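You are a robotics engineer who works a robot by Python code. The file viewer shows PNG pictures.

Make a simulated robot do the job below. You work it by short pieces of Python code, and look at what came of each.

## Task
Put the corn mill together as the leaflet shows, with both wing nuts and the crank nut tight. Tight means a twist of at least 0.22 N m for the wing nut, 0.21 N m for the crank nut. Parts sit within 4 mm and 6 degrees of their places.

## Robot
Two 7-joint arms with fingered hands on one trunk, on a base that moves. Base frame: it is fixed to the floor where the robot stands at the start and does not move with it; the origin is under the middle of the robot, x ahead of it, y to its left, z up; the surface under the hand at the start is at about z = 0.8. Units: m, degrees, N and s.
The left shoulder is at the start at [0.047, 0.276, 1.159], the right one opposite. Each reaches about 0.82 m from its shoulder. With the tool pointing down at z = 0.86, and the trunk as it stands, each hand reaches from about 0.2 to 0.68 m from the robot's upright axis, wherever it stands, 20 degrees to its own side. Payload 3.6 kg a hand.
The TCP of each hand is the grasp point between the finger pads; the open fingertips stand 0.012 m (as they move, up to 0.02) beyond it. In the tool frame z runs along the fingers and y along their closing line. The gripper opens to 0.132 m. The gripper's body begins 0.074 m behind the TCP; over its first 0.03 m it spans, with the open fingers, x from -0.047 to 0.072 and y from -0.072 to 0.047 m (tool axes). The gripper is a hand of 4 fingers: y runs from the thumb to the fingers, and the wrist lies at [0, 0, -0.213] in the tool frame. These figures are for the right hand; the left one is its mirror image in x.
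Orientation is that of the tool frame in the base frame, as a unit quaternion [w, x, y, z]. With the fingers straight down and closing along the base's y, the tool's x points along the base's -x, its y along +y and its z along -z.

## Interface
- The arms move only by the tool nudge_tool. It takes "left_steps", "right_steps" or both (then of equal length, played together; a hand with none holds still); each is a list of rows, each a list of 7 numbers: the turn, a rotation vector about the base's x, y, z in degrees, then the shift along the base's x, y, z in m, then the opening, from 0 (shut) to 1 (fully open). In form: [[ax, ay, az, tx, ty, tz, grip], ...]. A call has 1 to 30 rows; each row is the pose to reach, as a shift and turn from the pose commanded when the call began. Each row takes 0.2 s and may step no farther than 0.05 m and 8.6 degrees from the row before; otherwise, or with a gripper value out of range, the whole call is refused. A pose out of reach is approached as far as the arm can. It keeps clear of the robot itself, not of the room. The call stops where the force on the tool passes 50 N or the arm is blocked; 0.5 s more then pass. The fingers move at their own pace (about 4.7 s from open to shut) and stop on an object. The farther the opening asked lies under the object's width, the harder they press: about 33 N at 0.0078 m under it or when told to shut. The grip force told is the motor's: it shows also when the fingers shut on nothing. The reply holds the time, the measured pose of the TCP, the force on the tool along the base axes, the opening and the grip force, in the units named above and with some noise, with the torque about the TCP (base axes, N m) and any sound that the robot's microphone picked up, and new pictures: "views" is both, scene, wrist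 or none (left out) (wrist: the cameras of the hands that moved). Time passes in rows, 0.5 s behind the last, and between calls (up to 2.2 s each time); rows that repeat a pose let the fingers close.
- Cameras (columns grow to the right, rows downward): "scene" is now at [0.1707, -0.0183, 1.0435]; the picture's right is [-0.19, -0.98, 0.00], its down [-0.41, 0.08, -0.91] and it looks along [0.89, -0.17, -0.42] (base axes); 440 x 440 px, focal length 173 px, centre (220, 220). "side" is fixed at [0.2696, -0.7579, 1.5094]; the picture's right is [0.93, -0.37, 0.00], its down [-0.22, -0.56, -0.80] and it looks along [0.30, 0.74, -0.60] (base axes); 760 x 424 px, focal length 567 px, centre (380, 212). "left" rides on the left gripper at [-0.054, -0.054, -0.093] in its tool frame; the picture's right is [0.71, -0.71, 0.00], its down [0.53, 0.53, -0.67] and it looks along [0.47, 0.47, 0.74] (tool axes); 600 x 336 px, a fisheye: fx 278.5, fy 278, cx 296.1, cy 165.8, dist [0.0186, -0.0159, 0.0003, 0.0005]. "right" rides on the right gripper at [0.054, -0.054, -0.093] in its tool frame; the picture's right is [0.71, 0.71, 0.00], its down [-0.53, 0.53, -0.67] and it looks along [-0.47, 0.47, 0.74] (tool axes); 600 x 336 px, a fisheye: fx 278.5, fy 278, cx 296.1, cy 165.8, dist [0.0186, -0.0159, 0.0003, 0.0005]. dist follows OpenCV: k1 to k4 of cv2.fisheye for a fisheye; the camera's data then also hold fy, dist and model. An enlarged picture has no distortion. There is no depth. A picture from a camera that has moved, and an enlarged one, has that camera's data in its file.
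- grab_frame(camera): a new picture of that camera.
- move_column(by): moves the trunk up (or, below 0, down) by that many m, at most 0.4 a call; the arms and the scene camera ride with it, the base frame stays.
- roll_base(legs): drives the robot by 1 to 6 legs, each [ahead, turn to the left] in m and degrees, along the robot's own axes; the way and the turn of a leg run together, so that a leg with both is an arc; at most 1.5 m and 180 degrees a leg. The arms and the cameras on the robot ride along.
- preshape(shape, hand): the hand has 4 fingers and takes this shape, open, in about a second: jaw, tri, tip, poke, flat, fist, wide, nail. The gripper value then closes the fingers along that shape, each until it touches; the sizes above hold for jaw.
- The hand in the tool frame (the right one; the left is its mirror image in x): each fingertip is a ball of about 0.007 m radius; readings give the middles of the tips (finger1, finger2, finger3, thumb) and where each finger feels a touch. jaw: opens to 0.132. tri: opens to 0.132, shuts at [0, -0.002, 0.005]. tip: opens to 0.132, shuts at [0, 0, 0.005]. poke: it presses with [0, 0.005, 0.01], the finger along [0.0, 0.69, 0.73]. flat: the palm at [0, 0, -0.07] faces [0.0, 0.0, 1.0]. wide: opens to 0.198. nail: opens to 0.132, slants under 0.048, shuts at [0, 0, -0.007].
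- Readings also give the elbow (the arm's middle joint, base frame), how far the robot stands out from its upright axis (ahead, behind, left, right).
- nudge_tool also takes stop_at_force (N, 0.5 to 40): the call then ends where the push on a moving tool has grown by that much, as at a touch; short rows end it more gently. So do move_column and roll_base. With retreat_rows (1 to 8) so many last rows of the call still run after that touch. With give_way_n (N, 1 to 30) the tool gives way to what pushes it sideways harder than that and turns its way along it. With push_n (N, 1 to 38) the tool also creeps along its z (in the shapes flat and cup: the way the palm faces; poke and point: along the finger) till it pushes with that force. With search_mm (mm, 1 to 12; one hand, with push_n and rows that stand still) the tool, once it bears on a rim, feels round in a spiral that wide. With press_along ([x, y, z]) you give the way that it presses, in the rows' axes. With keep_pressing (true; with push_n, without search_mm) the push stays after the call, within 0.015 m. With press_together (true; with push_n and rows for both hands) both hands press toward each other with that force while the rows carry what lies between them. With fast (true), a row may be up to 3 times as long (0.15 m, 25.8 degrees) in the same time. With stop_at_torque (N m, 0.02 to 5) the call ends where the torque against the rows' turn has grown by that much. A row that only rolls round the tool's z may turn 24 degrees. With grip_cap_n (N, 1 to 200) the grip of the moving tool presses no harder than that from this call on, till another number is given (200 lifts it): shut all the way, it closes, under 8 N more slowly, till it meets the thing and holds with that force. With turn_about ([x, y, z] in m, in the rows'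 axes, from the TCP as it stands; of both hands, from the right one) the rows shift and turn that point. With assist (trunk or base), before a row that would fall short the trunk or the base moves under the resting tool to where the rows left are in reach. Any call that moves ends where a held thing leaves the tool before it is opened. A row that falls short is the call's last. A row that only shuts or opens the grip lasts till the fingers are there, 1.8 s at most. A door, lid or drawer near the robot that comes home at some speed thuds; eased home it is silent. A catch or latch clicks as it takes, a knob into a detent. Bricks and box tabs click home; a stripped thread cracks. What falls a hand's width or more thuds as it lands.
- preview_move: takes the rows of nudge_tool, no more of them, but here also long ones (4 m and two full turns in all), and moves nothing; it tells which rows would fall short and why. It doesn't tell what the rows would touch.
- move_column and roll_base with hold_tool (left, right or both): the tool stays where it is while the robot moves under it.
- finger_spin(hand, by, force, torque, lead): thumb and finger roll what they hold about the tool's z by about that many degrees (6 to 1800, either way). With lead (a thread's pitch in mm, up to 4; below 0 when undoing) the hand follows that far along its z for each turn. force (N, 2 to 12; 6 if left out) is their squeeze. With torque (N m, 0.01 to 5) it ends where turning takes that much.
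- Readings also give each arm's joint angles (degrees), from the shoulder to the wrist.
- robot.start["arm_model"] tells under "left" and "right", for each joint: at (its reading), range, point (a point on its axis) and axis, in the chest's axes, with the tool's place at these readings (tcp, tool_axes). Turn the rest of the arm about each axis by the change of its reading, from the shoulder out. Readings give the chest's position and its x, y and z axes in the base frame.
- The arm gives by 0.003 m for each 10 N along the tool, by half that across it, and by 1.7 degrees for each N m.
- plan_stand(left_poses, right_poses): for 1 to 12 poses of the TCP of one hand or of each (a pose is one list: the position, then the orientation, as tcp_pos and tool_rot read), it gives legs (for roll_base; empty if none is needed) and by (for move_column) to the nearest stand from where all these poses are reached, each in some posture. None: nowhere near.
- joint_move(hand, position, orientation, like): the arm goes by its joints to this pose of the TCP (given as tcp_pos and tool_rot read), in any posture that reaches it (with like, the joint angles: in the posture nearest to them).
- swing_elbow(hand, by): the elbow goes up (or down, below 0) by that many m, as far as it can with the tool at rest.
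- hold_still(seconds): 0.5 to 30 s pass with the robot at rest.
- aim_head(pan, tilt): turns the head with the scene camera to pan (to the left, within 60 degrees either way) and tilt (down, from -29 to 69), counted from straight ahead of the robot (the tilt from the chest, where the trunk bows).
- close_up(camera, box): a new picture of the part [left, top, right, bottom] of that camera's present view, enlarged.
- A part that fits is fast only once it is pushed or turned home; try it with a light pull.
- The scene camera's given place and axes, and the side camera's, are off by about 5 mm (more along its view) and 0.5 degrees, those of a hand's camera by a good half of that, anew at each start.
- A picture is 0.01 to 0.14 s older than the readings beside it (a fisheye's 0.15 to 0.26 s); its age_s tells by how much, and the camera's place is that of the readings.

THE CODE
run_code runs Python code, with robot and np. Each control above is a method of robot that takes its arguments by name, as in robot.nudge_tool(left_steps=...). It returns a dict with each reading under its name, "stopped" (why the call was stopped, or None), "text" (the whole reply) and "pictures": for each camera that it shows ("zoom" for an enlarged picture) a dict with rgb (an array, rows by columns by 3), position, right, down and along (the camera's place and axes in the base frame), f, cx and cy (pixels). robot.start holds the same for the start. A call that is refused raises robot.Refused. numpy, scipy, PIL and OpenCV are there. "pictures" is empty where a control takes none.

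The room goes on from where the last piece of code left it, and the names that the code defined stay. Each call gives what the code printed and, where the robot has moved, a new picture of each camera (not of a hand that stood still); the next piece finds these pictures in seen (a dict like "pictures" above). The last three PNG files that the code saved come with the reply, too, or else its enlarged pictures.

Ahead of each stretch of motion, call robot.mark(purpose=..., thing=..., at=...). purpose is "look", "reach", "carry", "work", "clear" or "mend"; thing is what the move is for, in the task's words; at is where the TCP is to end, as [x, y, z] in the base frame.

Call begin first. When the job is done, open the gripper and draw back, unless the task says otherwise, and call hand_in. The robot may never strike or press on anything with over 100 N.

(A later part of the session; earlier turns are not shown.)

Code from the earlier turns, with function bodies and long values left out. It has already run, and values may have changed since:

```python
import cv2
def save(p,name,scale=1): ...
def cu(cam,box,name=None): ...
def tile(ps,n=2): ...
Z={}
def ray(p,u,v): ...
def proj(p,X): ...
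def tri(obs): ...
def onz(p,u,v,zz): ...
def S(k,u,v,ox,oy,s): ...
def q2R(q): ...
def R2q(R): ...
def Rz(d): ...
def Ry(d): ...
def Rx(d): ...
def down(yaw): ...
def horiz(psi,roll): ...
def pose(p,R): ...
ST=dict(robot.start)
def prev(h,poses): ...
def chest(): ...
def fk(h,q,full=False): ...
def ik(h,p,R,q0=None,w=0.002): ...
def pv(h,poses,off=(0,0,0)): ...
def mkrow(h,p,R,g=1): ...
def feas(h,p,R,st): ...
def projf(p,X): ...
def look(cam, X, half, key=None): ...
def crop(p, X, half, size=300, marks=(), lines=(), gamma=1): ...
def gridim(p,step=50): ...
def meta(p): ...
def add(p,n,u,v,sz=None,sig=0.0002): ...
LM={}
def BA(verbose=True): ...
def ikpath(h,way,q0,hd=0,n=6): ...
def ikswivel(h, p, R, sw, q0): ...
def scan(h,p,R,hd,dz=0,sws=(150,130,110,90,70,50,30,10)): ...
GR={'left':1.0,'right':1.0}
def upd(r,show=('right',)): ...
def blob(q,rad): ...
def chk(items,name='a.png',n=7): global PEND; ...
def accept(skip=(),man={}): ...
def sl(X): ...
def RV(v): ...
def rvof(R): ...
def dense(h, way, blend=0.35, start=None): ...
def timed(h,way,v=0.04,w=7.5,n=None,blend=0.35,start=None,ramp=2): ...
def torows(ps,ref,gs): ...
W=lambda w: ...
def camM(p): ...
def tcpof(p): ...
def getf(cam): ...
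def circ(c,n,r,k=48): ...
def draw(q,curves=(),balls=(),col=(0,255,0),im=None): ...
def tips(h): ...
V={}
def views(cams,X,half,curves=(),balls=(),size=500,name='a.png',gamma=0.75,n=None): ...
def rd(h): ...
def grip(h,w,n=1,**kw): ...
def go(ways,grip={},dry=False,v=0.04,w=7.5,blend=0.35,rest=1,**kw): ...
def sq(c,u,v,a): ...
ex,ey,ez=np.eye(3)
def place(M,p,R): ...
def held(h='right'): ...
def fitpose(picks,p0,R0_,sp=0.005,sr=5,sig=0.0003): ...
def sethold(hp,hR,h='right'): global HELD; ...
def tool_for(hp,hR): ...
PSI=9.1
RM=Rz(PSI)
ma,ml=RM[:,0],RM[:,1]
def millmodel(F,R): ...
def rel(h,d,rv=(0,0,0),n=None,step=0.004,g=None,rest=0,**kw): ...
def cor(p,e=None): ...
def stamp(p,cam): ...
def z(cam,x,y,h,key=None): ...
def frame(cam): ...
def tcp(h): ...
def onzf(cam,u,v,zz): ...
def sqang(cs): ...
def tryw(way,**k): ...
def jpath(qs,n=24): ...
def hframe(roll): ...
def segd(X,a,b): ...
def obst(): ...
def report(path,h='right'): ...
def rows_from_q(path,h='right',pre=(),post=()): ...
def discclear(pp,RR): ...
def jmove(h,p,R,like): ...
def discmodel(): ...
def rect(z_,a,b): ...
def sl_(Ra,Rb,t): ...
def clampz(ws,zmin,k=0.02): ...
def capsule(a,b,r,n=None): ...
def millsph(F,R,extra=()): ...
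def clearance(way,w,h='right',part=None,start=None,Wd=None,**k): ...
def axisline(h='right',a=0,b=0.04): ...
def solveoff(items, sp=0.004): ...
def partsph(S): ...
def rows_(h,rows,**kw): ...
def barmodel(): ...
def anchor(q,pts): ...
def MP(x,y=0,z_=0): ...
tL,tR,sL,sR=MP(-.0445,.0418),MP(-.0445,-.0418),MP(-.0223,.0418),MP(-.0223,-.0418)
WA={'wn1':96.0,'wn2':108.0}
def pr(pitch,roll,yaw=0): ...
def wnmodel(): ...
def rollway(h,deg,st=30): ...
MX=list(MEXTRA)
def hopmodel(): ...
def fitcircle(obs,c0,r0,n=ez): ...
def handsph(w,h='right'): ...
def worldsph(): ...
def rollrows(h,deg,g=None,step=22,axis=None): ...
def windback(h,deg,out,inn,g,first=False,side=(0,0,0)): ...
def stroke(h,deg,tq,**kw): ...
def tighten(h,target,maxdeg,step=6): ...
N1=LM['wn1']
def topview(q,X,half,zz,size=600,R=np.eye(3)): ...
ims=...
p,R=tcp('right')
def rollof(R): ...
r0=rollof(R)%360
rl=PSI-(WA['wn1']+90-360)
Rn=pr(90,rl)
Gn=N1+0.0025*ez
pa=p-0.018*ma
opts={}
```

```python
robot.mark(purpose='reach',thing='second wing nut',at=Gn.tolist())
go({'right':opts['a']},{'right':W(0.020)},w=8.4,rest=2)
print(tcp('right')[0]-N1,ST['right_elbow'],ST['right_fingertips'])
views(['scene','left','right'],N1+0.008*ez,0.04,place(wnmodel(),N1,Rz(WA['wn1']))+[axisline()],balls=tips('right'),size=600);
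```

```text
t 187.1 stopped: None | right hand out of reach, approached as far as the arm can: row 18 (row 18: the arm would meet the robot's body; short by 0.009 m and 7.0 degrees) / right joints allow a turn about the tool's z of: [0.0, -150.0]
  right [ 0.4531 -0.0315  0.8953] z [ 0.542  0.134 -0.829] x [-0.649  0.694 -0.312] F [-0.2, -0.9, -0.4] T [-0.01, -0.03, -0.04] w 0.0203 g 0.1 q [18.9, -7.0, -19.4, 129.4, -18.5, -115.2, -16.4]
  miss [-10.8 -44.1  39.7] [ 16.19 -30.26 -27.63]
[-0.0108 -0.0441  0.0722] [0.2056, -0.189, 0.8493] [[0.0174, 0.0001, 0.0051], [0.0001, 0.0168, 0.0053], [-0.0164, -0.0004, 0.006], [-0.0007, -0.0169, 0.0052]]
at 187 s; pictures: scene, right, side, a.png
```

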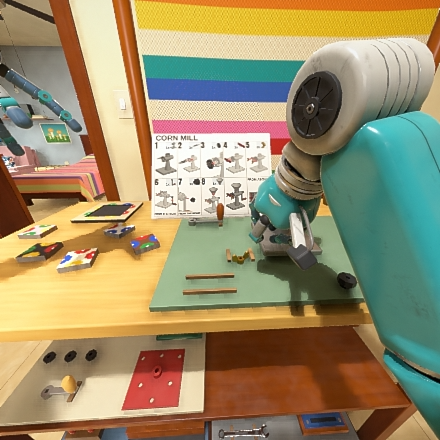

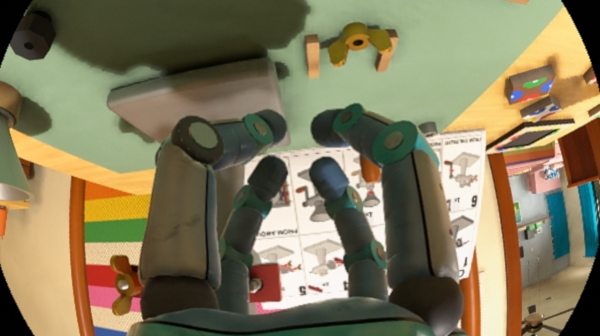

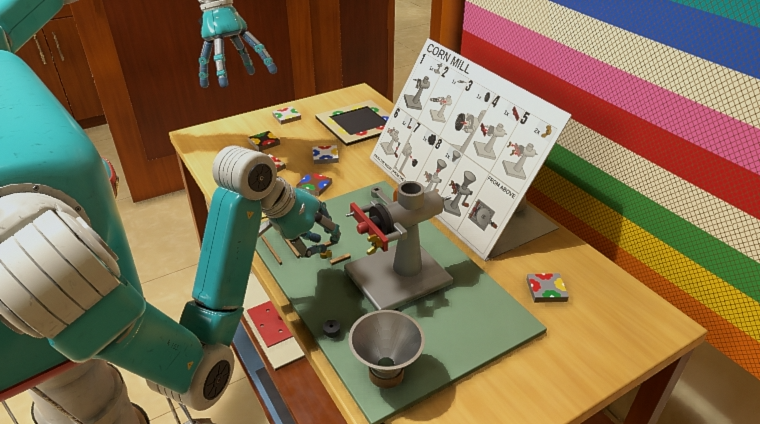

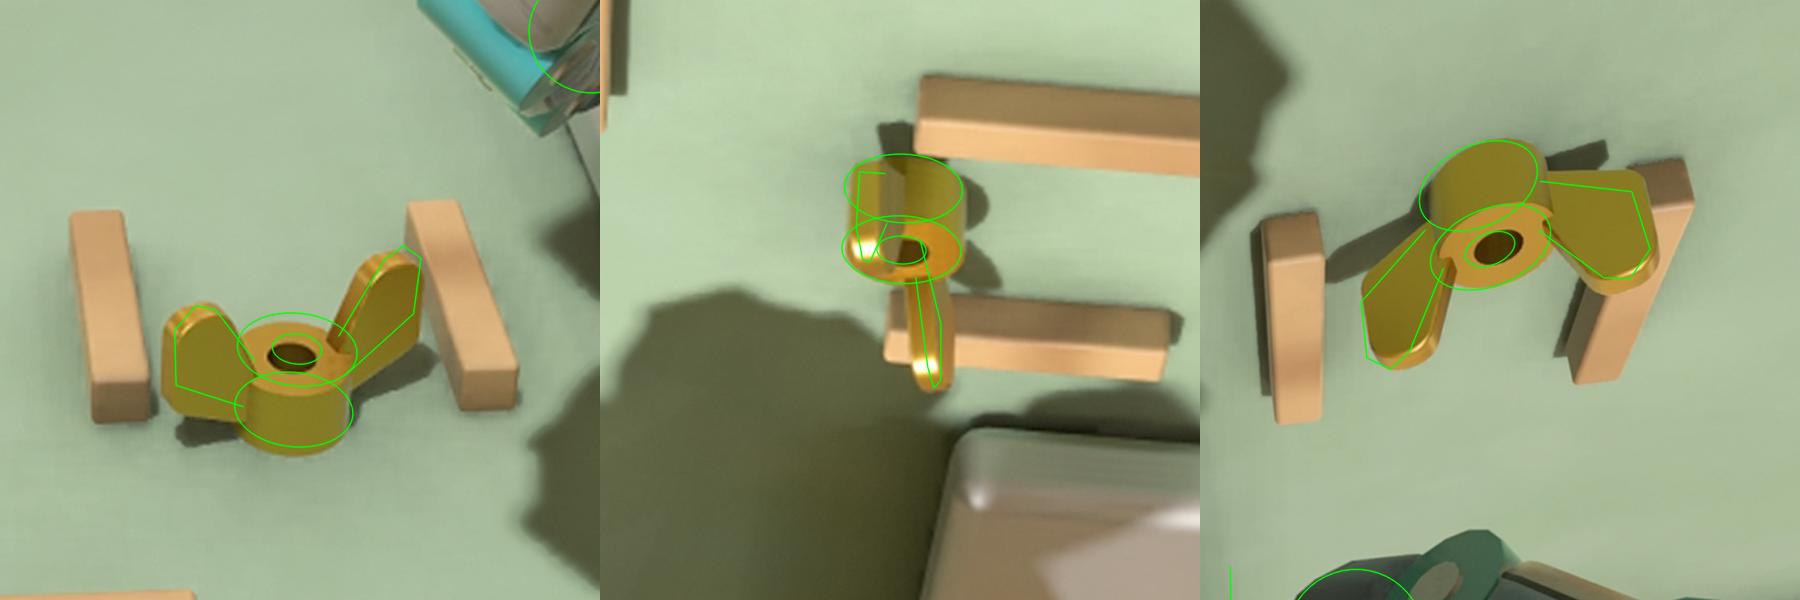

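```python
r=upd(robot.swing_elbow(hand='right',by=0.15));print(ST['right_elbow'])
way={'right':opts['a'][-2:]}
if ST['right_elbow'][2]>0.92 and go(way,dry=True):
    go(way,w=8.4,rest=2)
    print(tcp('right')[0]-N1,ST['right_elbow'],ST['right_fingertips'])
    views(['scene','left','right'],N1+0.008*ez,0.04,place(wnmodel(),N1,Rz(WA['wn1']))+[axisline()],balls=tips('right'),size=600);
```

```text
t 187.5 stopped: None | right hand out of reach, approached as far as the arm can: row 1
  right [ 0.4533 -0.0315  0.8953] z [ 0.544  0.134 -0.828] x [-0.647  0.695 -0.312] F [0.7, -0.1, 0.2] T [0.0, 0.0, -0.02] w 0.0203 g 0.1 q [18.9, -6.9, -19.4, 129.4, -18.5, -115.2, -16.3]
[0.2056, -0.189, 0.8493]
at 188 s; pictures: scene, side
```

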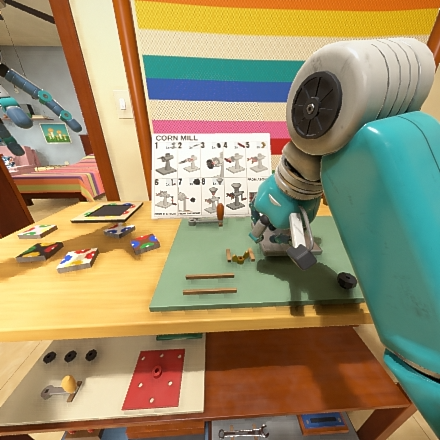

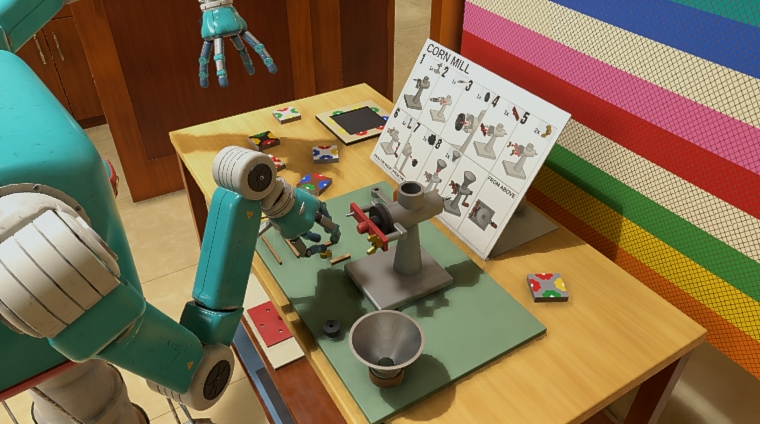

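```python
p,R=tcp('right');opts={}
for nm,(y1,pt) in {'a':(45,55),'b':(65,58),'c':(30,50)}.items():
    w1=(np.array([0.455,0.005,0.885]),pr(pt,185+y1*0.5,y1))
    opts[nm]=[w1,(Gn+[-0.003,0,0.045],pr(82,rl+y1+10,y1+10)),(Gn+0.03*ez,Rn)]
    print(nm,min(clearance(opts[nm],0.02)));go({'right':opts[nm]},dry=True);go({'right':[w1]},dry=True)
    scan('right',*w1,0,0,(90,70,50,30))
```

```text
clear [15, 14, 14, 14, 15, 17, 18, 15, 14, 16, 17, 17, 19, 20, 21] zmin 0.843
a 14
11 rows: every row is in reach
6 rows: every row is in reach
   90 [ 56.  53. -62. 128.  45. -70.  33.] OK [ 0.41 -0.38  1.05]
   70 [ 41.  42. -44. 127.  42. -82.  19.] OK [ 0.37 -0.37  0.97]
   50 [ 30.  29. -30. 127.  35. -94.   5.] OK [ 0.33 -0.33  0.91]
   30 [  24.   13.  -20.  126.   25. -103.  -11.] OK [ 0.27 -0.28  0.86]
clear [15, 13, 12, 11, 10, 10, 10, 8, 3, 5, 7, 10, 13, 16, 19, 21] zmin 0.843
b 3
12 rows: every row is in reach
8 rows: every row is in reach
   90 [ 58.  56. -62. 122.  63. -61.  14.] OK [ 0.41 -0.39  1.07]
   70 [ 43.  46. -42. 121.  59. -76.   5.] OK [ 0.38 -0.38  0.99]
   50 [ 33.  32. -28. 120.  52. -91.  -6.] OK [ 0.34 -0.34  0.92]
   30 [  27.   16.  -16.  120.   41. -104.  -18.] OK [ 0.3  -0.29  0.88]
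clear [15, 15, 17, 21, 23, 24, 24, 22, 21, 21, 21, 21, 21, 21] zmin 0.843
c 15
10 rows: every row is in reach
5 rows: every row is in reach
   90 [ 53.  47. -63. 131.  30. -81.  43.] OK [ 0.4  -0.36  1.02]
   70 [ 38.  37. -46. 130.  25. -90.  26.] OK [ 0.36 -0.35  0.95]
   50 [ 27.  24. -34. 130.  18. -97.   9.] OK [ 0.3  -0.32  0.89]
   30 [  19.    9.  -24.  129.    8. -101.   -9.] OK [ 0.24 -0.26  0.85]
at 188 s; pictures: scene, side
```

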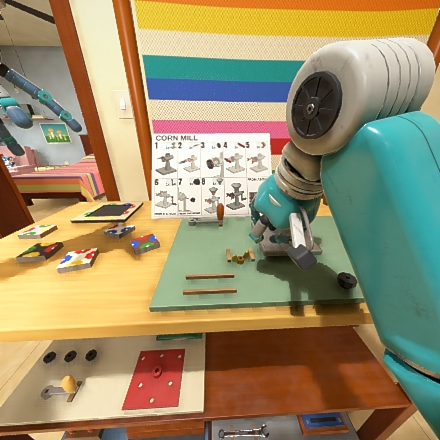

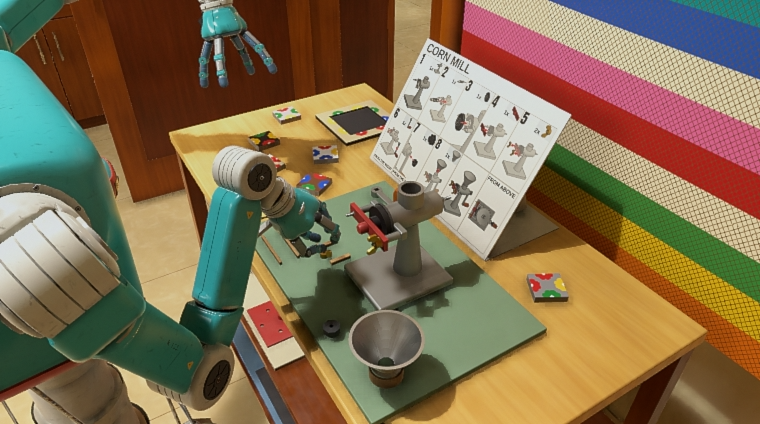

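```python
go({'right':opts['a']},rest=2)
print(tcp('right')[0]-N1,ST['right_elbow'],ST['right_fingertips'])
views(['scene','left','right'],N1+0.008*ez,0.04,place(wnmodel(),N1,Rz(WA['wn1']))+[axisline()],balls=tips('right'),size=600);
```

```text
t 190.3 stopped: None | left_mean force: [0.27, 0.29, 0.31] / right_mean force: [0.07, -0.18, -0.15] / right joints allow a turn about the tool's z of: [170.0, -180.0]
  right [0.4627 0.0123 0.8564] z [ 0.003 -0.    -1.   ] x [-0.971  0.239 -0.003] F [-0.4, 0.0, 0.1] T [0.0, 0.01, -0.02] w 0.0203 g 0.0 q [50.6, 21.6, -38.0, 97.0, 51.6, -115.2, 2.0]
  miss [-1.3 -0.3  0.8] [-0.01 -0.2  -0.16]
[-0.0013 -0.0003  0.0333] [0.3858, -0.2458, 0.965] [[0.0174, 0.0001, 0.0051], [0.0001, 0.0168, 0.0053], [-0.0164, -0.0004, 0.006], [-0.0007, -0.0169, 0.0052]]
at 190 s; pictures: scene, right, side, a.png
```

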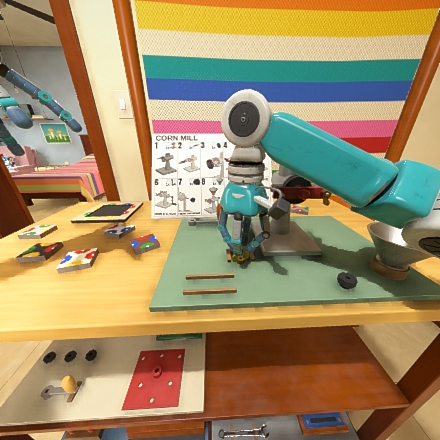

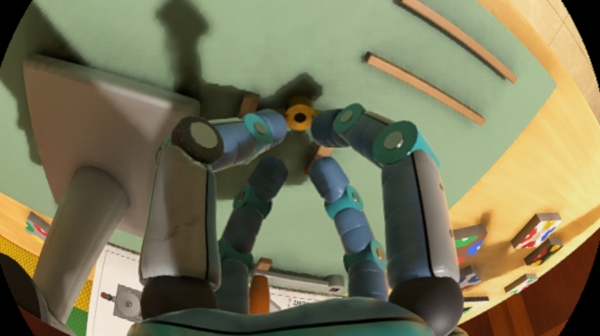

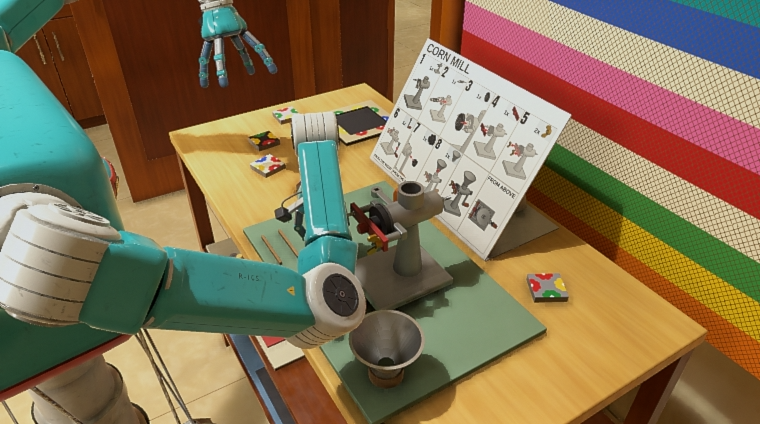

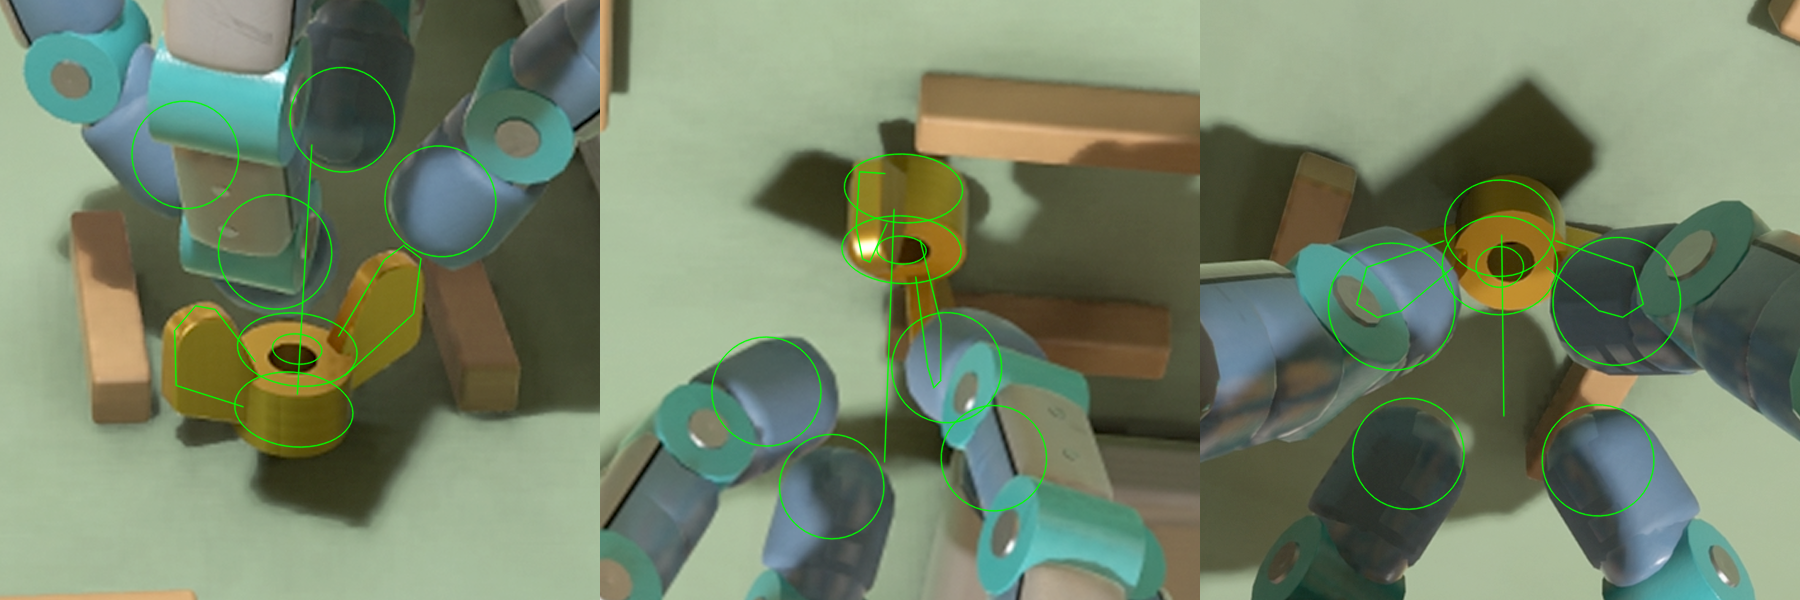

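```python
p,R=tcp('right')
dl=solveoff([(V['right'],N1,-8,6,0.0005),(V['left'],p,4,4,0.001),(V['scene'],p,5,-3,0.001)])
d=N1+0.0085*ez-(p+dl);print(d)
r=upd(robot.swing_elbow(hand='right',by=0.1));print(ST['right_elbow'])
g=GR['right']
rows=[np.r_[0,0,0,d[:2]*min(1,k/2),d[2]*k/6,g] for k in range(1,7)]
rows+=[np.r_[0,0,0,d-0.0035*k*ma,g] for k in range(1,7)]+[np.r_[0,0,0,d-0.019*ma,g]]*2
r=rows_('right',rows,stop_at_force=3)
p,R=tcp('right');print(RM.T@(p-N1))
views(['scene','left','right'],p-0.008*ez,0.035,[axisline(b=0.018),p+0.0085*R[:,2]],balls=tips('right'),size=600);
```

```text
off [ 1.1 -0.6  0.2] res [ 0.1 -0.4  0.4  0.1 -0.1 -0.3]
[ 0.0002  0.0009 -0.025 ]
t 191.4 stopped: None | 
  right [0.4622 0.0139 0.8545] z [ 0.003 -0.002 -1.   ] x [-0.973  0.232 -0.003] F [-0.1, 0.0, 0.5] T [0.03, 0.03, 0.0] w 0.0203 g 0.1 q [66.7, 35.5, -62.3, 97.8, 73.0, -94.7, 12.9]
[0.4314, -0.2764, 1.0572]
t 194.4 stopped: None | right joints allow a turn about the tool's z of: [170.0, -190.0]
  right [0.4447 0.0108 0.831 ] z [ 0.003 -0.001 -1.   ] x [-0.973  0.23  -0.003] F [-0.8, -0.4, -0.8] T [0.02, 0.01, 0.0] w 0.0206 g 0.2 q [63.9, 35.3, -64.7, 100.4, 70.4, -92.5, 15.2]
  tips [[0.0174, 0.0001, 0.0051], [-0.0002, 0.0172, 0.0042], [-0.017, 0.0007, 0.0057], [-0.0007, -0.0169, 0.0052]]
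[-0.0193  0.0012  0.0079]
at 194 s; pictures: scene, right, side, a.png
```

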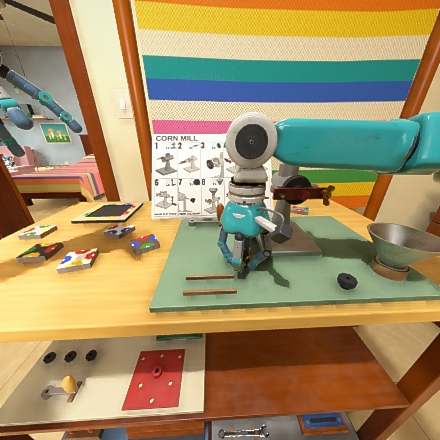

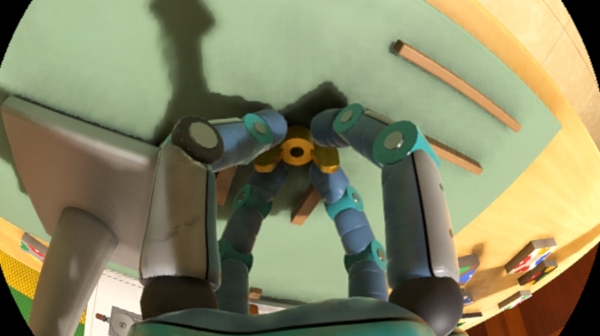

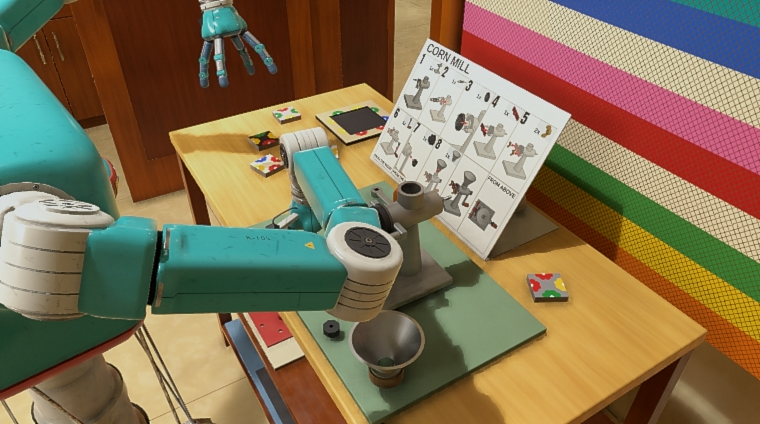

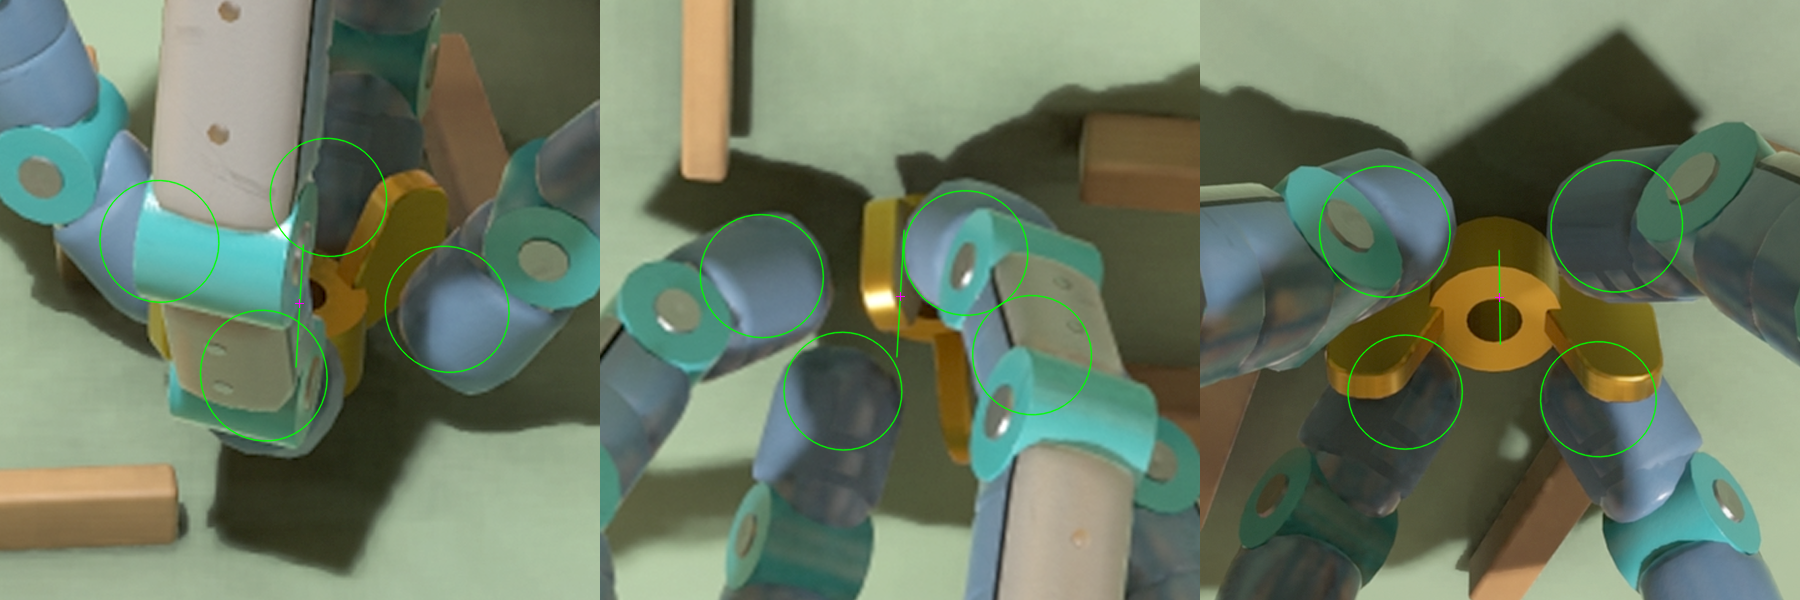

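```python
u=Rz(WA['wn1'])@ex;v_=Rz(WA['wn1']-90)@ex
d=0.003*v_-0.0004*u
r=rows_('right',[np.r_[0,0,0,d*min(1,k)-0.001*k*ez,W(0.023)] for k in (0.5,1,3,5,6,7,8,8)],stop_at_force=2.5)
p,R=tcp('right');print(RM.T@(p-N1))
views(['scene','left','right'],p-0.002*ez,0.035,[axisline(b=0.012),p+0.002*R[:,2]],balls=tips('right'),size=600);
```

```text
t 196.7 stopped: stopped in row 8 (right hand): the force on the tool changed by as much as was asked; the commanded pose now lies on the row's line, as far along as the tool got | right_touch: [-, -, [-0.0169, 0.0005, 0.0127], -] / right joints allow a turn about the tool's z of: [170.0, -190.0] / stopped in row 8 (right hand): the force on the tool changed by as much as was asked; the commanded pose now lies on the row's line, as far along as the tool got
  right [0.4465 0.0126 0.8246] z [ 0.004 -0.002 -1.   ] x [-0.973  0.231 -0.004] F [-0.1, -0.6, 1.3] T [0.0, -0.06, 0.0] w 0.0235 g 0.1 q [63.6, 34.7, -65.0, 99.1, 69.8, -91.8, 14.6]
  tips [[0.0178, -0.0003, 0.0047], [0.0002, 0.0183, 0.0054], [-0.0179, 0.0003, 0.0056], [0.0002, -0.0177, 0.0056]]
[-0.0173  0.0027  0.0015]
at 197 s; pictures: scene, right, side, a.png
```

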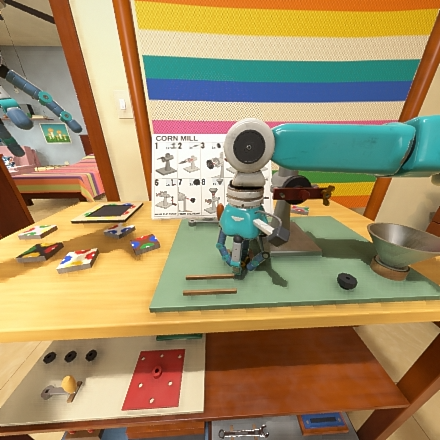

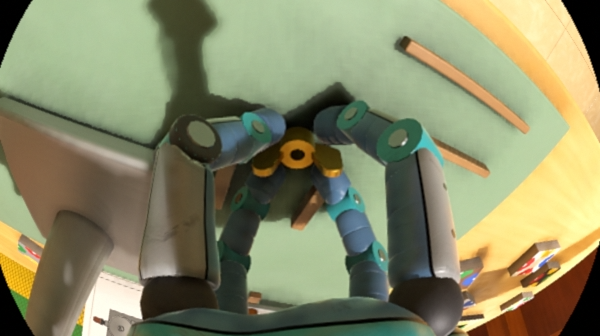

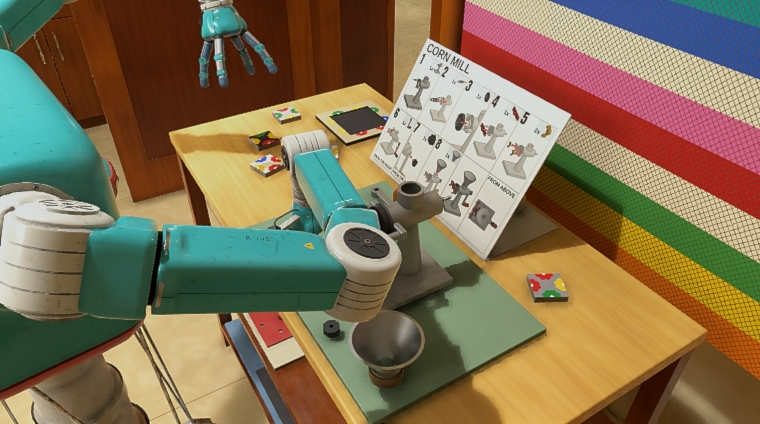

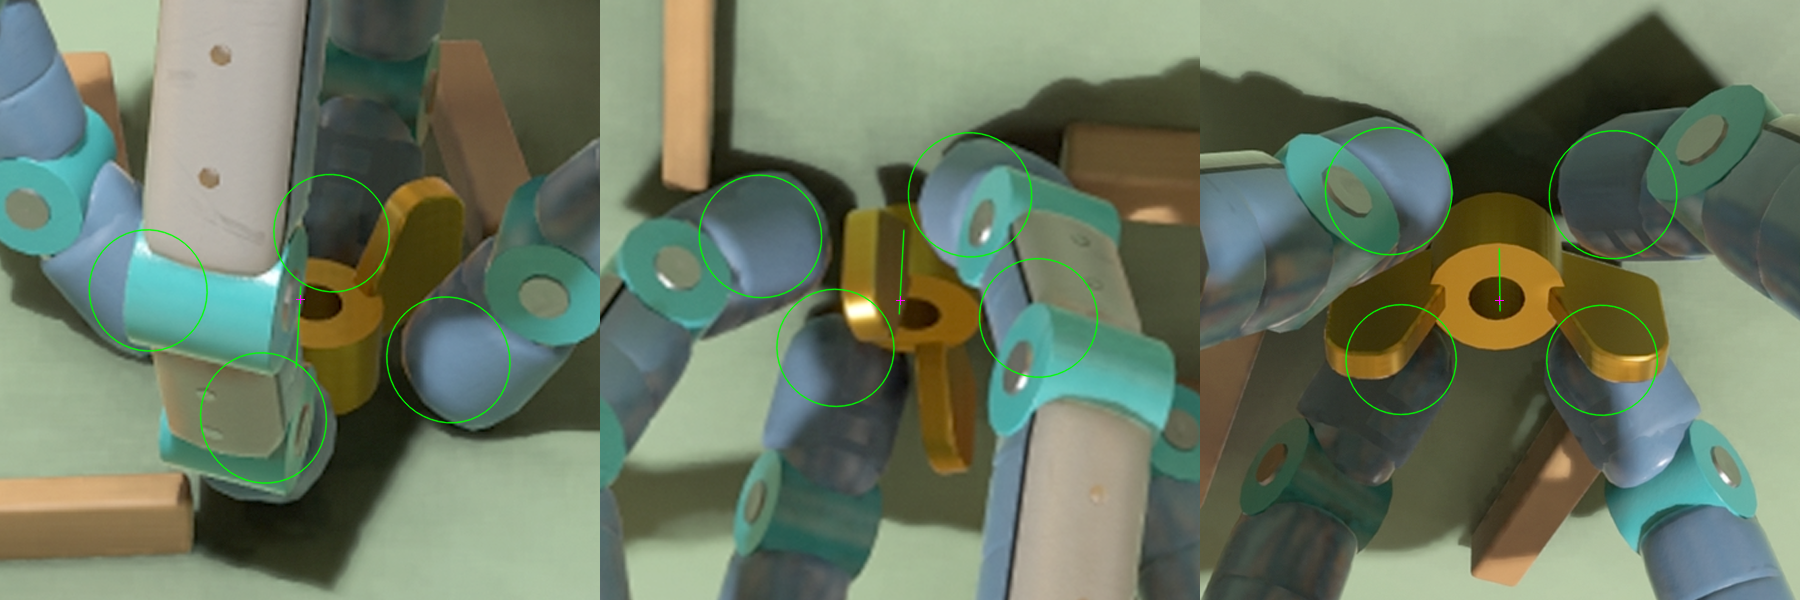

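```python
rows_('right',[np.r_[0,0,0,0,0,0.0002,W(w)] for w in(0.019,0.015,0.011,0.007,0.007,0.007)])
p,R=tcp('right');sethold(p+0.002*R[:,2],Rz(WA['wn1']))
WNS=partsph([capsule([0,0,-0.003],[0,0,-0.002],0.008),capsule([-0.015,0,0.005],[0.015,0,0.005],0.005)])
views(['scene','left','right'],p-0.002*ez,0.035,place(wnmodel(),*held()),size=600);
P1=tL-(0.0125+0.007)*ma;opts={}
for nm,r1,r2,zz,re in(('L1',0.8,0.4,0.89,0),('L2',0.9,0.6,0.89,10)):
    opts[nm]=[(p+[-0.001,0,0.015],R),(p+[-0.005,-0.015,0.04],pr(80,rl*r1)),(np.array([0.455,-0.05,zz]),pr(35,rl*r2)),(P1,pr(0,re))]
    print(nm,min(clearance(opts[nm],0.016,part=WNS)));go({'right':opts[nm]},dry=True,w=8.3)
```

```text
t 198.6 stopped: None | left_mean force: [-0.04, 0.0, -0.08] / right_mean force: [-0.08, -0.25, 0.33] / right_touch: [[0.0084, -0.0013, 0.0021], [0.0008, 0.0049, 0.0024], [-0.0058, -0.0007, 0.0036], [0.0014, -0.0099, 0.0026]] / right joints allow a turn about the tool's z of: [170.0, -190.0]
  right [0.4468 0.0118 0.8252] z [ 0.    -0.001 -1.   ] x [-0.973  0.229 -0.001] F [0.2, 0.7, 0.1] T [-0.02, 0.01, 0.03] w 0.0222 g 33.0 q [63.6, 34.7, -65.0, 99.2, 69.9, -91.9, 14.6]
  tips [[0.012, 0.0, 0.002], [0.0003, 0.0089, 0.0006], [-0.0094, 0.0, 0.0007], [-0.0005, -0.0137, 0.0034]]
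clear [33, 32, 33, 34, 34, 34, 33, 34, 35, 37, 39, 37, 35, 34, 31, 29, 27, 25, 23, 21, 20, 20, 19, 20, 20, 19, 17, 16, 15, 15, 15, 13, 11, 9, 9, 9, 7, 6, 6] zmin 0.819
L1 6
24 rows: right hand would fall short: row 23, 24 (row 23: the arm would meet the robot's body; short by 0.005 m and 5.0 degrees; another posture of the arm reaches the last pose; with assist the robot looks for a place from which the rows are in reach)
clear [33, 33, 34, 33, 33, 34, 36, 38, 41, 44, 43, 43, 41, 39, 37, 35, 33, 31, 29, 26, 23, 20, 17, 15, 13, 12, 11, 11, 10, 8, 7, 7, 7, 8, 6, 6, 6] zmin 0.819
L2 6
23 rows: right hand would fall short: row 22, 23 (row 22: the arm would meet the robot's body; short by 0.005 m and 8.0 degrees; another posture of the arm reaches the last pose; with assist the robot looks for a place from which the rows are in reach)
at 199 s; pictures: scene, side, a.png
```

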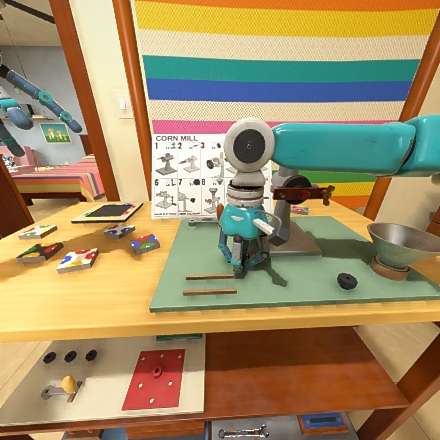

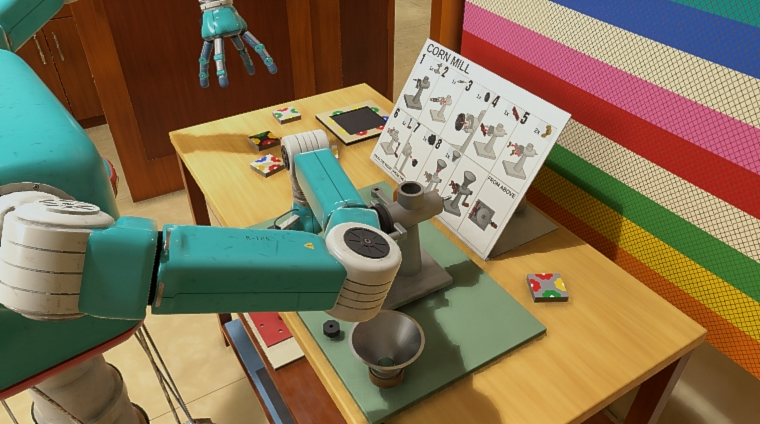

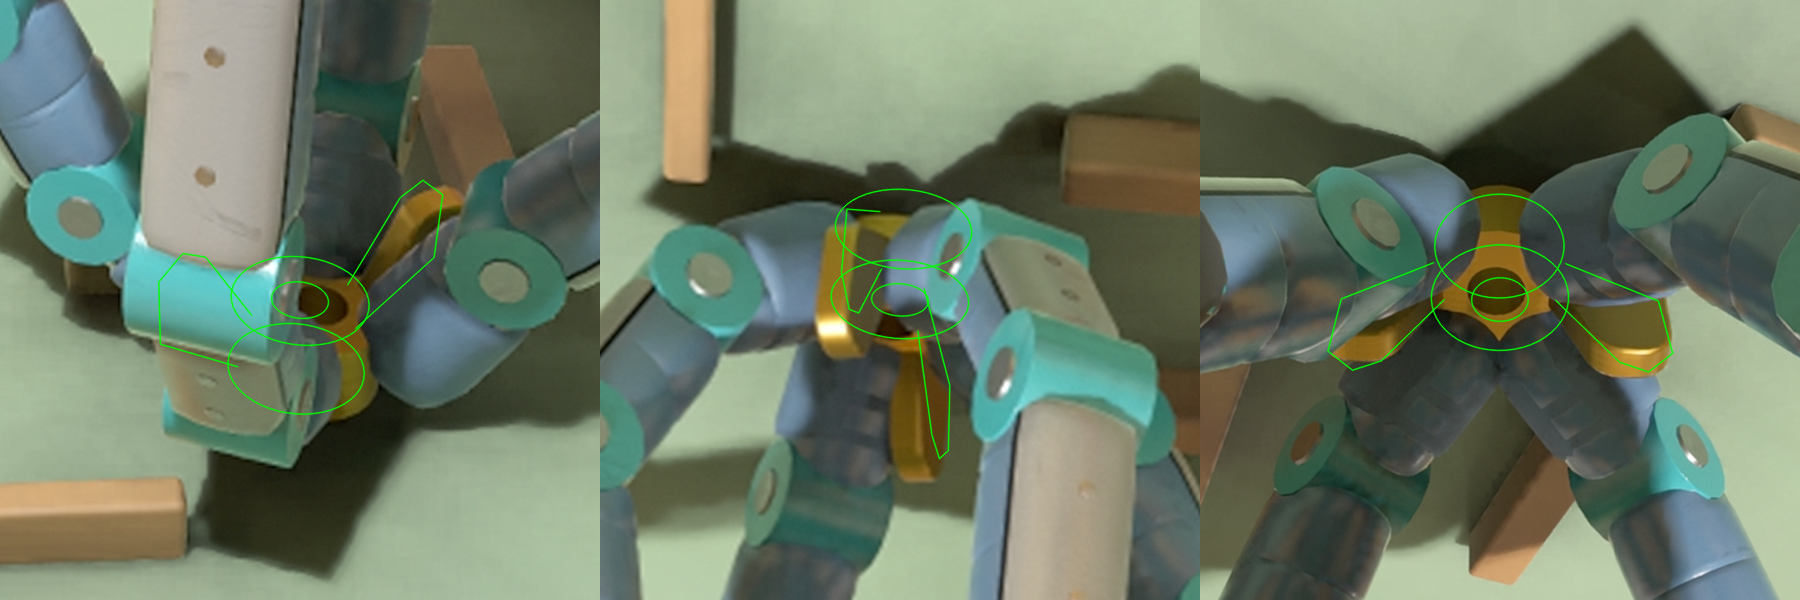

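```python
import inspect
print(opts.keys())
for k in ['L1','L2']:
    print(k)
    for p,R in opts[k]:
        print(np.round(p,4), np.round(R[:,2],3), round(rollof(R),1))
print(P1,tL,ma)
print(ST.keys())
```

```text
dict_keys(['L1', 'L2'])
L1
[0.4458 0.0118 0.8402] [ 0.    -0.001 -1.   ] 114.8
[ 0.4418 -0.0032  0.8652] [ 0.171  0.027 -0.985] 101.6
[ 0.455 -0.05   0.89 ] [ 0.809  0.13  -0.574] 61.1
[ 0.4673 -0.0639  0.953 ] [ 0.987  0.158 -0.   ] 0.0
L2
[0.4458 0.0118 0.8402] [ 0.    -0.001 -1.   ] 114.8
[ 0.4418 -0.0032  0.8652] [ 0.171  0.027 -0.985] 113.0
[ 0.455 -0.05   0.89 ] [ 0.809  0.13  -0.574] 91.4
[ 0.4673 -0.0639  0.953 ] [ 0.987  0.158 -0.   ] 10.0
[ 0.4673 -0.0639  0.953 ] [ 0.4865 -0.0608  0.953 ] [0.9874 0.1582 0.    ]
dict_keys(['stopped', 'text', 't', 'left_tcp_pos', 'left_tool_rot', 'left_ft_force', 'left_ft_torque', 'left_width', 'left_gripper_force', 'left_shape', 'left_fingertips', 'left_joint angles', 'left_elbow', 'right_tcp_pos', 'right_tool_rot', 'right_ft_force', 'right_ft_torque', 'right_width', 'right_gripper_force', 'right_shape', 'right_fingertips', 'right_joint angles', 'right_elbow', 'trunk travel left (down, up)', 'robot x, y, heading', 'stands out', 'chest position', 'chest axes', 'head pan, tilt', 'pictures', 'arm_model', "left joints allow a turn about the tool's z of", "right joints allow a turn about the tool's z of", 'left_mean force', 'right_mean force', 'right_touch', 'stopped in row 3 (right hand)', 'the right tool went since the first touch', 'stopped in row 15 (right hand)', 'right hand out of reach, approached as far as the arm can', 'stopped in row 10 (right hand)', 'stopped in row 11 (right hand)', 'stopped in row 4 (right hand)', 'stopped in row 29 (right hand)', 'stopped in row 8 (right hand)'])
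at 199 s; pictures: none, as the robot has not moved
```

```python
print(ST['text'][:1500])
p0,R0=tcp('right') if isinstance(tcp('right'),tuple) else (None,None)
print(p0,R0)
def mk(rf,rmid,zmid=0.89):
    return [(np.array([0.4458,0.0118,0.8402]),pr(90,157.8)),
            (np.array([0.4418,-0.0032,0.8652]),pr(80,157.8-0.15*(157.8-rf))),
            (np.array([0.455,-0.05,zmid]),pr(35,rmid)),
            (P1,pr(0,rf))]
for rf,rm in [(30,85),(45,95),(60,100)]:
    w_=mk(rf,rm)
    print(rf,rm)
    try:
        r=go({'right':w_},dry=True)
        print(r if not isinstance(r,dict) else r.get('text'))
    except Exception as e: print('E',e)
    print(clearance(w_,0.012,'right',WNS))
```

```text
t: 198.6
left_tcp_pos: [0.3991, 0.3282, 1.0509]
left_tool_rot: [0.15, 0.956, -0.238, 0.088]
left_ft_force: [0.5, -0.4, -0.3]
left_mean force: [-0.04, 0.0, -0.08]
left_ft_torque: [-0.01, -0.01, -0.03]
left_width: 0.1318
left_gripper_force: 0.1
left_shape: jaw
left_fingertips: [[-0.0739, 0.0003, 0.0056], [-0.0003, 0.0731, 0.0052], [0.0735, -0.0004, 0.0051], [0.0007, -0.0732, 0.0044]]
left_joint angles: [90.6, 65.2, -71.4, 95.4, -64.4, 79.6, 93.3]
left_elbow: [0.1158, 0.526, 1.2232]
right_tcp_pos: [0.4506, 0.0111, 0.8264]
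right_tool_rot: [0.001, 0.117, 0.993, -0.001]
right_ft_force: [0.2, 0.7, 0.1]
right_mean force: [-0.08, -0.25, 0.33]
right_ft_torque: [-0.02, 0.01, 0.03]
right_width: 0.0222
right_gripper_force: 33.0
right_shape: jaw
right_fingertips: [[0.012, 0.0, 0.002], [0.0003, 0.0089, 0.0006], [-0.0094, 0.0, 0.0007], [-0.0005, -0.0137, 0.0034]]
right_touch: [[0.0084, -0.0013, 0.0021], [0.0008, 0.0049, 0.0024], [-0.0058, -0.0007, 0.0036], [0.0014, -0.0099, 0.0026]]
right_joint angles: [63.6, 34.7, -65.0, 99.2, 69.9, -91.9, 14.6]
right_elbow: [0.4281, -0.2764, 1.0431]
right joints allow a turn about the tool's z of: [170.0, -190.0]
trunk travel left (down, up): [-0.415, 0.261]
robot x, y, heading: [0.0033, -0.0177, 18.4]
stands out: [0.546, 0.25, 0.546, 0.444]
chest position: [0.0112, -0.0125, 1.1367]
chest axes: [[0.9494, 0.3124, -0.0332], [-0.3125, 0.9499, 0.0], [0.0315, 0.0104, 0.9994]]
head pan, tilt: [-11.0, 25.0]
[0.4468 0.0118 0.8252] [[-0.9734  0.2293  0.0004]
 [ 0.2293  0.9734 -0.0008]
 [-0.0006 -0.0007 -1.    ]]
30 85
24 rows: right hand would fall short: row 23, 24 (row 23: the arm would meet the robot's body; short by 0.005 m and 5.0 degrees; another posture of the arm reaches the last pose; with assist the robot looks for a place from which the rows are in reach)
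False
clear [34, 33, 32, 33, 34, 34, 34, 35, 37, 39, 40, 40, 39, 39, 40, 40, 41, 40, 38, 36, 35, 32, 28, 24, 20, 17, 14, 13, 11, 8, 6, 6, 7, 6, 6] zmin 0.814
[34, 33, 32, 33, 34, 34, 34, 35, 37, 39, 40, 40, 39, 39, 40, 40, 41, 40, 38, 36, 35, 32, 28, 24, 20, 17, 14, 13, 11, 8, 6, 6, 7, 6, 6]
45 95
23 rows: right hand would fall short: row 22, 23 (row 22: the arm would meet the robot's body; short by 0.005 m and 5.0 degrees; another posture of the arm reaches the last pose; with assist the robot looks for a place from which the rows are in reach)
False
clear [34, 33, 32, 33, 34, 34, 34, 36, 37, 38, 37, 36, 35, 35, 36, 36, 37, 37, 38, 38, 35, 31, 27, 22, 19, 16, 13, 10, 7, 6, 7, 6, 6] zmin 0.814
[34, 33, 32, 33, 34, 34, 34, 36, 37, 38, 37, 36, 35, 35, 36, 36, 37, 37, 38, 38, 35, 31, 27, 22, 19, 16, 13, 10, 7, 6, 7, 6, 6]
60 100
21 rows: right hand would fall short: row 20, 21 (row 20: the arm would meet the robot's body; short by 0.004 m and 4.0 degrees; another posture of the arm reaches the last pose; with assist the robot looks for a place from which the rows are in reach)
False
clear [34, 33, 32, 33, 33, 33, 34, 36, 37, 36, 35, 34, 33, 33, 34, 34, 34, 34, 34, 33, 30, 27, 22, 18, 14, 9, 7, 7, 6, 6] zmin 0.814
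[34, 33, 32, 33, 33, 33, 34, 36, 37, 36, 35, 34, 33, 33, 34, 34, 34, 34, 34, 33, 30, 27, 22, 18, 14, 9, 7, 7, 6, 6]
at 199 s; pictures: scene, side
```

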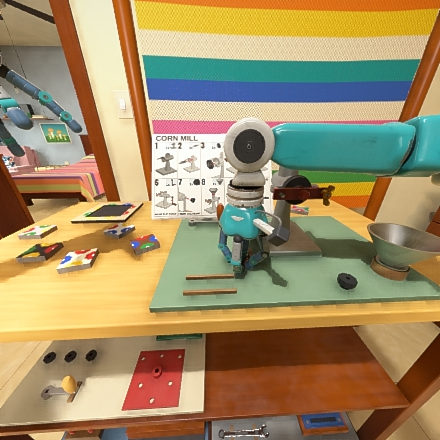

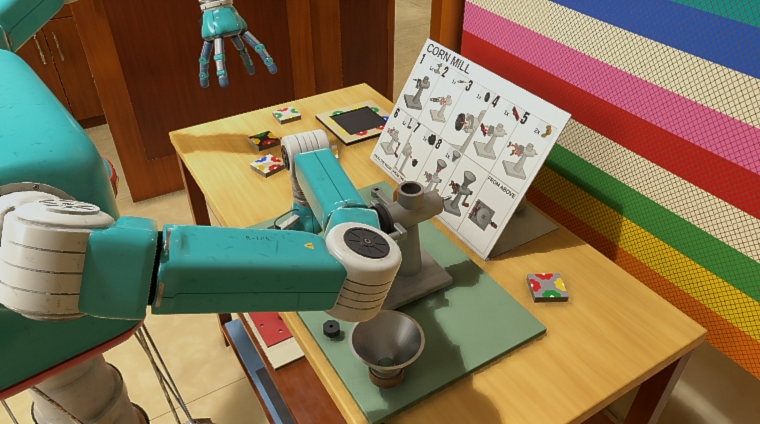

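```python
am=robot.start['arm_model']['right']
print([ (j['range']) for j in am['joints']] if 'joints' in am else am.keys())
for hd in (18.4,30):
    print('hd',hd)
    print(scan('right',P1,pr(0,0),hd))
print('right stud')
print(scan('right',tR-0.0195*ma,pr(0,0),18.4))
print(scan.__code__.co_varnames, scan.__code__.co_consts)
```

```text
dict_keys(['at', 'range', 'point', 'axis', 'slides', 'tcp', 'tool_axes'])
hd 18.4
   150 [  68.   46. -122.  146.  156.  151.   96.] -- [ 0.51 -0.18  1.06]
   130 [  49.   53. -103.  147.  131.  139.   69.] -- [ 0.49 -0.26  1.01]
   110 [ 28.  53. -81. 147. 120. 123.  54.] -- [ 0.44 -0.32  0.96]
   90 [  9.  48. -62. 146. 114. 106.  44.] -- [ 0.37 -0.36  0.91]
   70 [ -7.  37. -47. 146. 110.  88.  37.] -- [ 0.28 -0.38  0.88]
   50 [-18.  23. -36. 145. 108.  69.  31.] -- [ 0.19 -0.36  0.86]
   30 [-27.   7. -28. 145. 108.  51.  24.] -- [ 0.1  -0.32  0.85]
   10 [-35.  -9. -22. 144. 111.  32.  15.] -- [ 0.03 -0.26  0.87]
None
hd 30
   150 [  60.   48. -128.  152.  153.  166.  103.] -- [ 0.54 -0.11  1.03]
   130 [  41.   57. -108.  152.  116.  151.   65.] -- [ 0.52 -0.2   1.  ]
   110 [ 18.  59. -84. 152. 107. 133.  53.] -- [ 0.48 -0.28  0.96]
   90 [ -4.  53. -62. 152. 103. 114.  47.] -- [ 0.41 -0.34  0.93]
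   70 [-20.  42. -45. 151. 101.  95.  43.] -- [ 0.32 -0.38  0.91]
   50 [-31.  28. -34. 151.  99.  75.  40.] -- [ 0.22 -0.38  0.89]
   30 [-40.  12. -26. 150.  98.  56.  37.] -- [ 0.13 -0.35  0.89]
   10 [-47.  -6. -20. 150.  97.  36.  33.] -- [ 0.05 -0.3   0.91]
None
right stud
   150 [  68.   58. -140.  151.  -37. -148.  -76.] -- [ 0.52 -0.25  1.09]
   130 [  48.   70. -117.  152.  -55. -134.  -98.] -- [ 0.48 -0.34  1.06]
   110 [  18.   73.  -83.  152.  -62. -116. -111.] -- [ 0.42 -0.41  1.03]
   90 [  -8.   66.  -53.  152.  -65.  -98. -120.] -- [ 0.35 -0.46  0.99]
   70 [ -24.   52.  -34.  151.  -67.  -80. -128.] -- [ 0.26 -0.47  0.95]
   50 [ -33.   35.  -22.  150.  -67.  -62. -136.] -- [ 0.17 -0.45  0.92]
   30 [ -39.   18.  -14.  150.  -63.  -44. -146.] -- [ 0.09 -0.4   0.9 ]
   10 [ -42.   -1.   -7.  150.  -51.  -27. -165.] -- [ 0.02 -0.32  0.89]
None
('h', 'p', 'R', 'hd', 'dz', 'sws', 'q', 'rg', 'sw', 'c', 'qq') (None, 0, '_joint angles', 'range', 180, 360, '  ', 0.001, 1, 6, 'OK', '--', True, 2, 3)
at 199 s; pictures: none, as the robot has not moved
```

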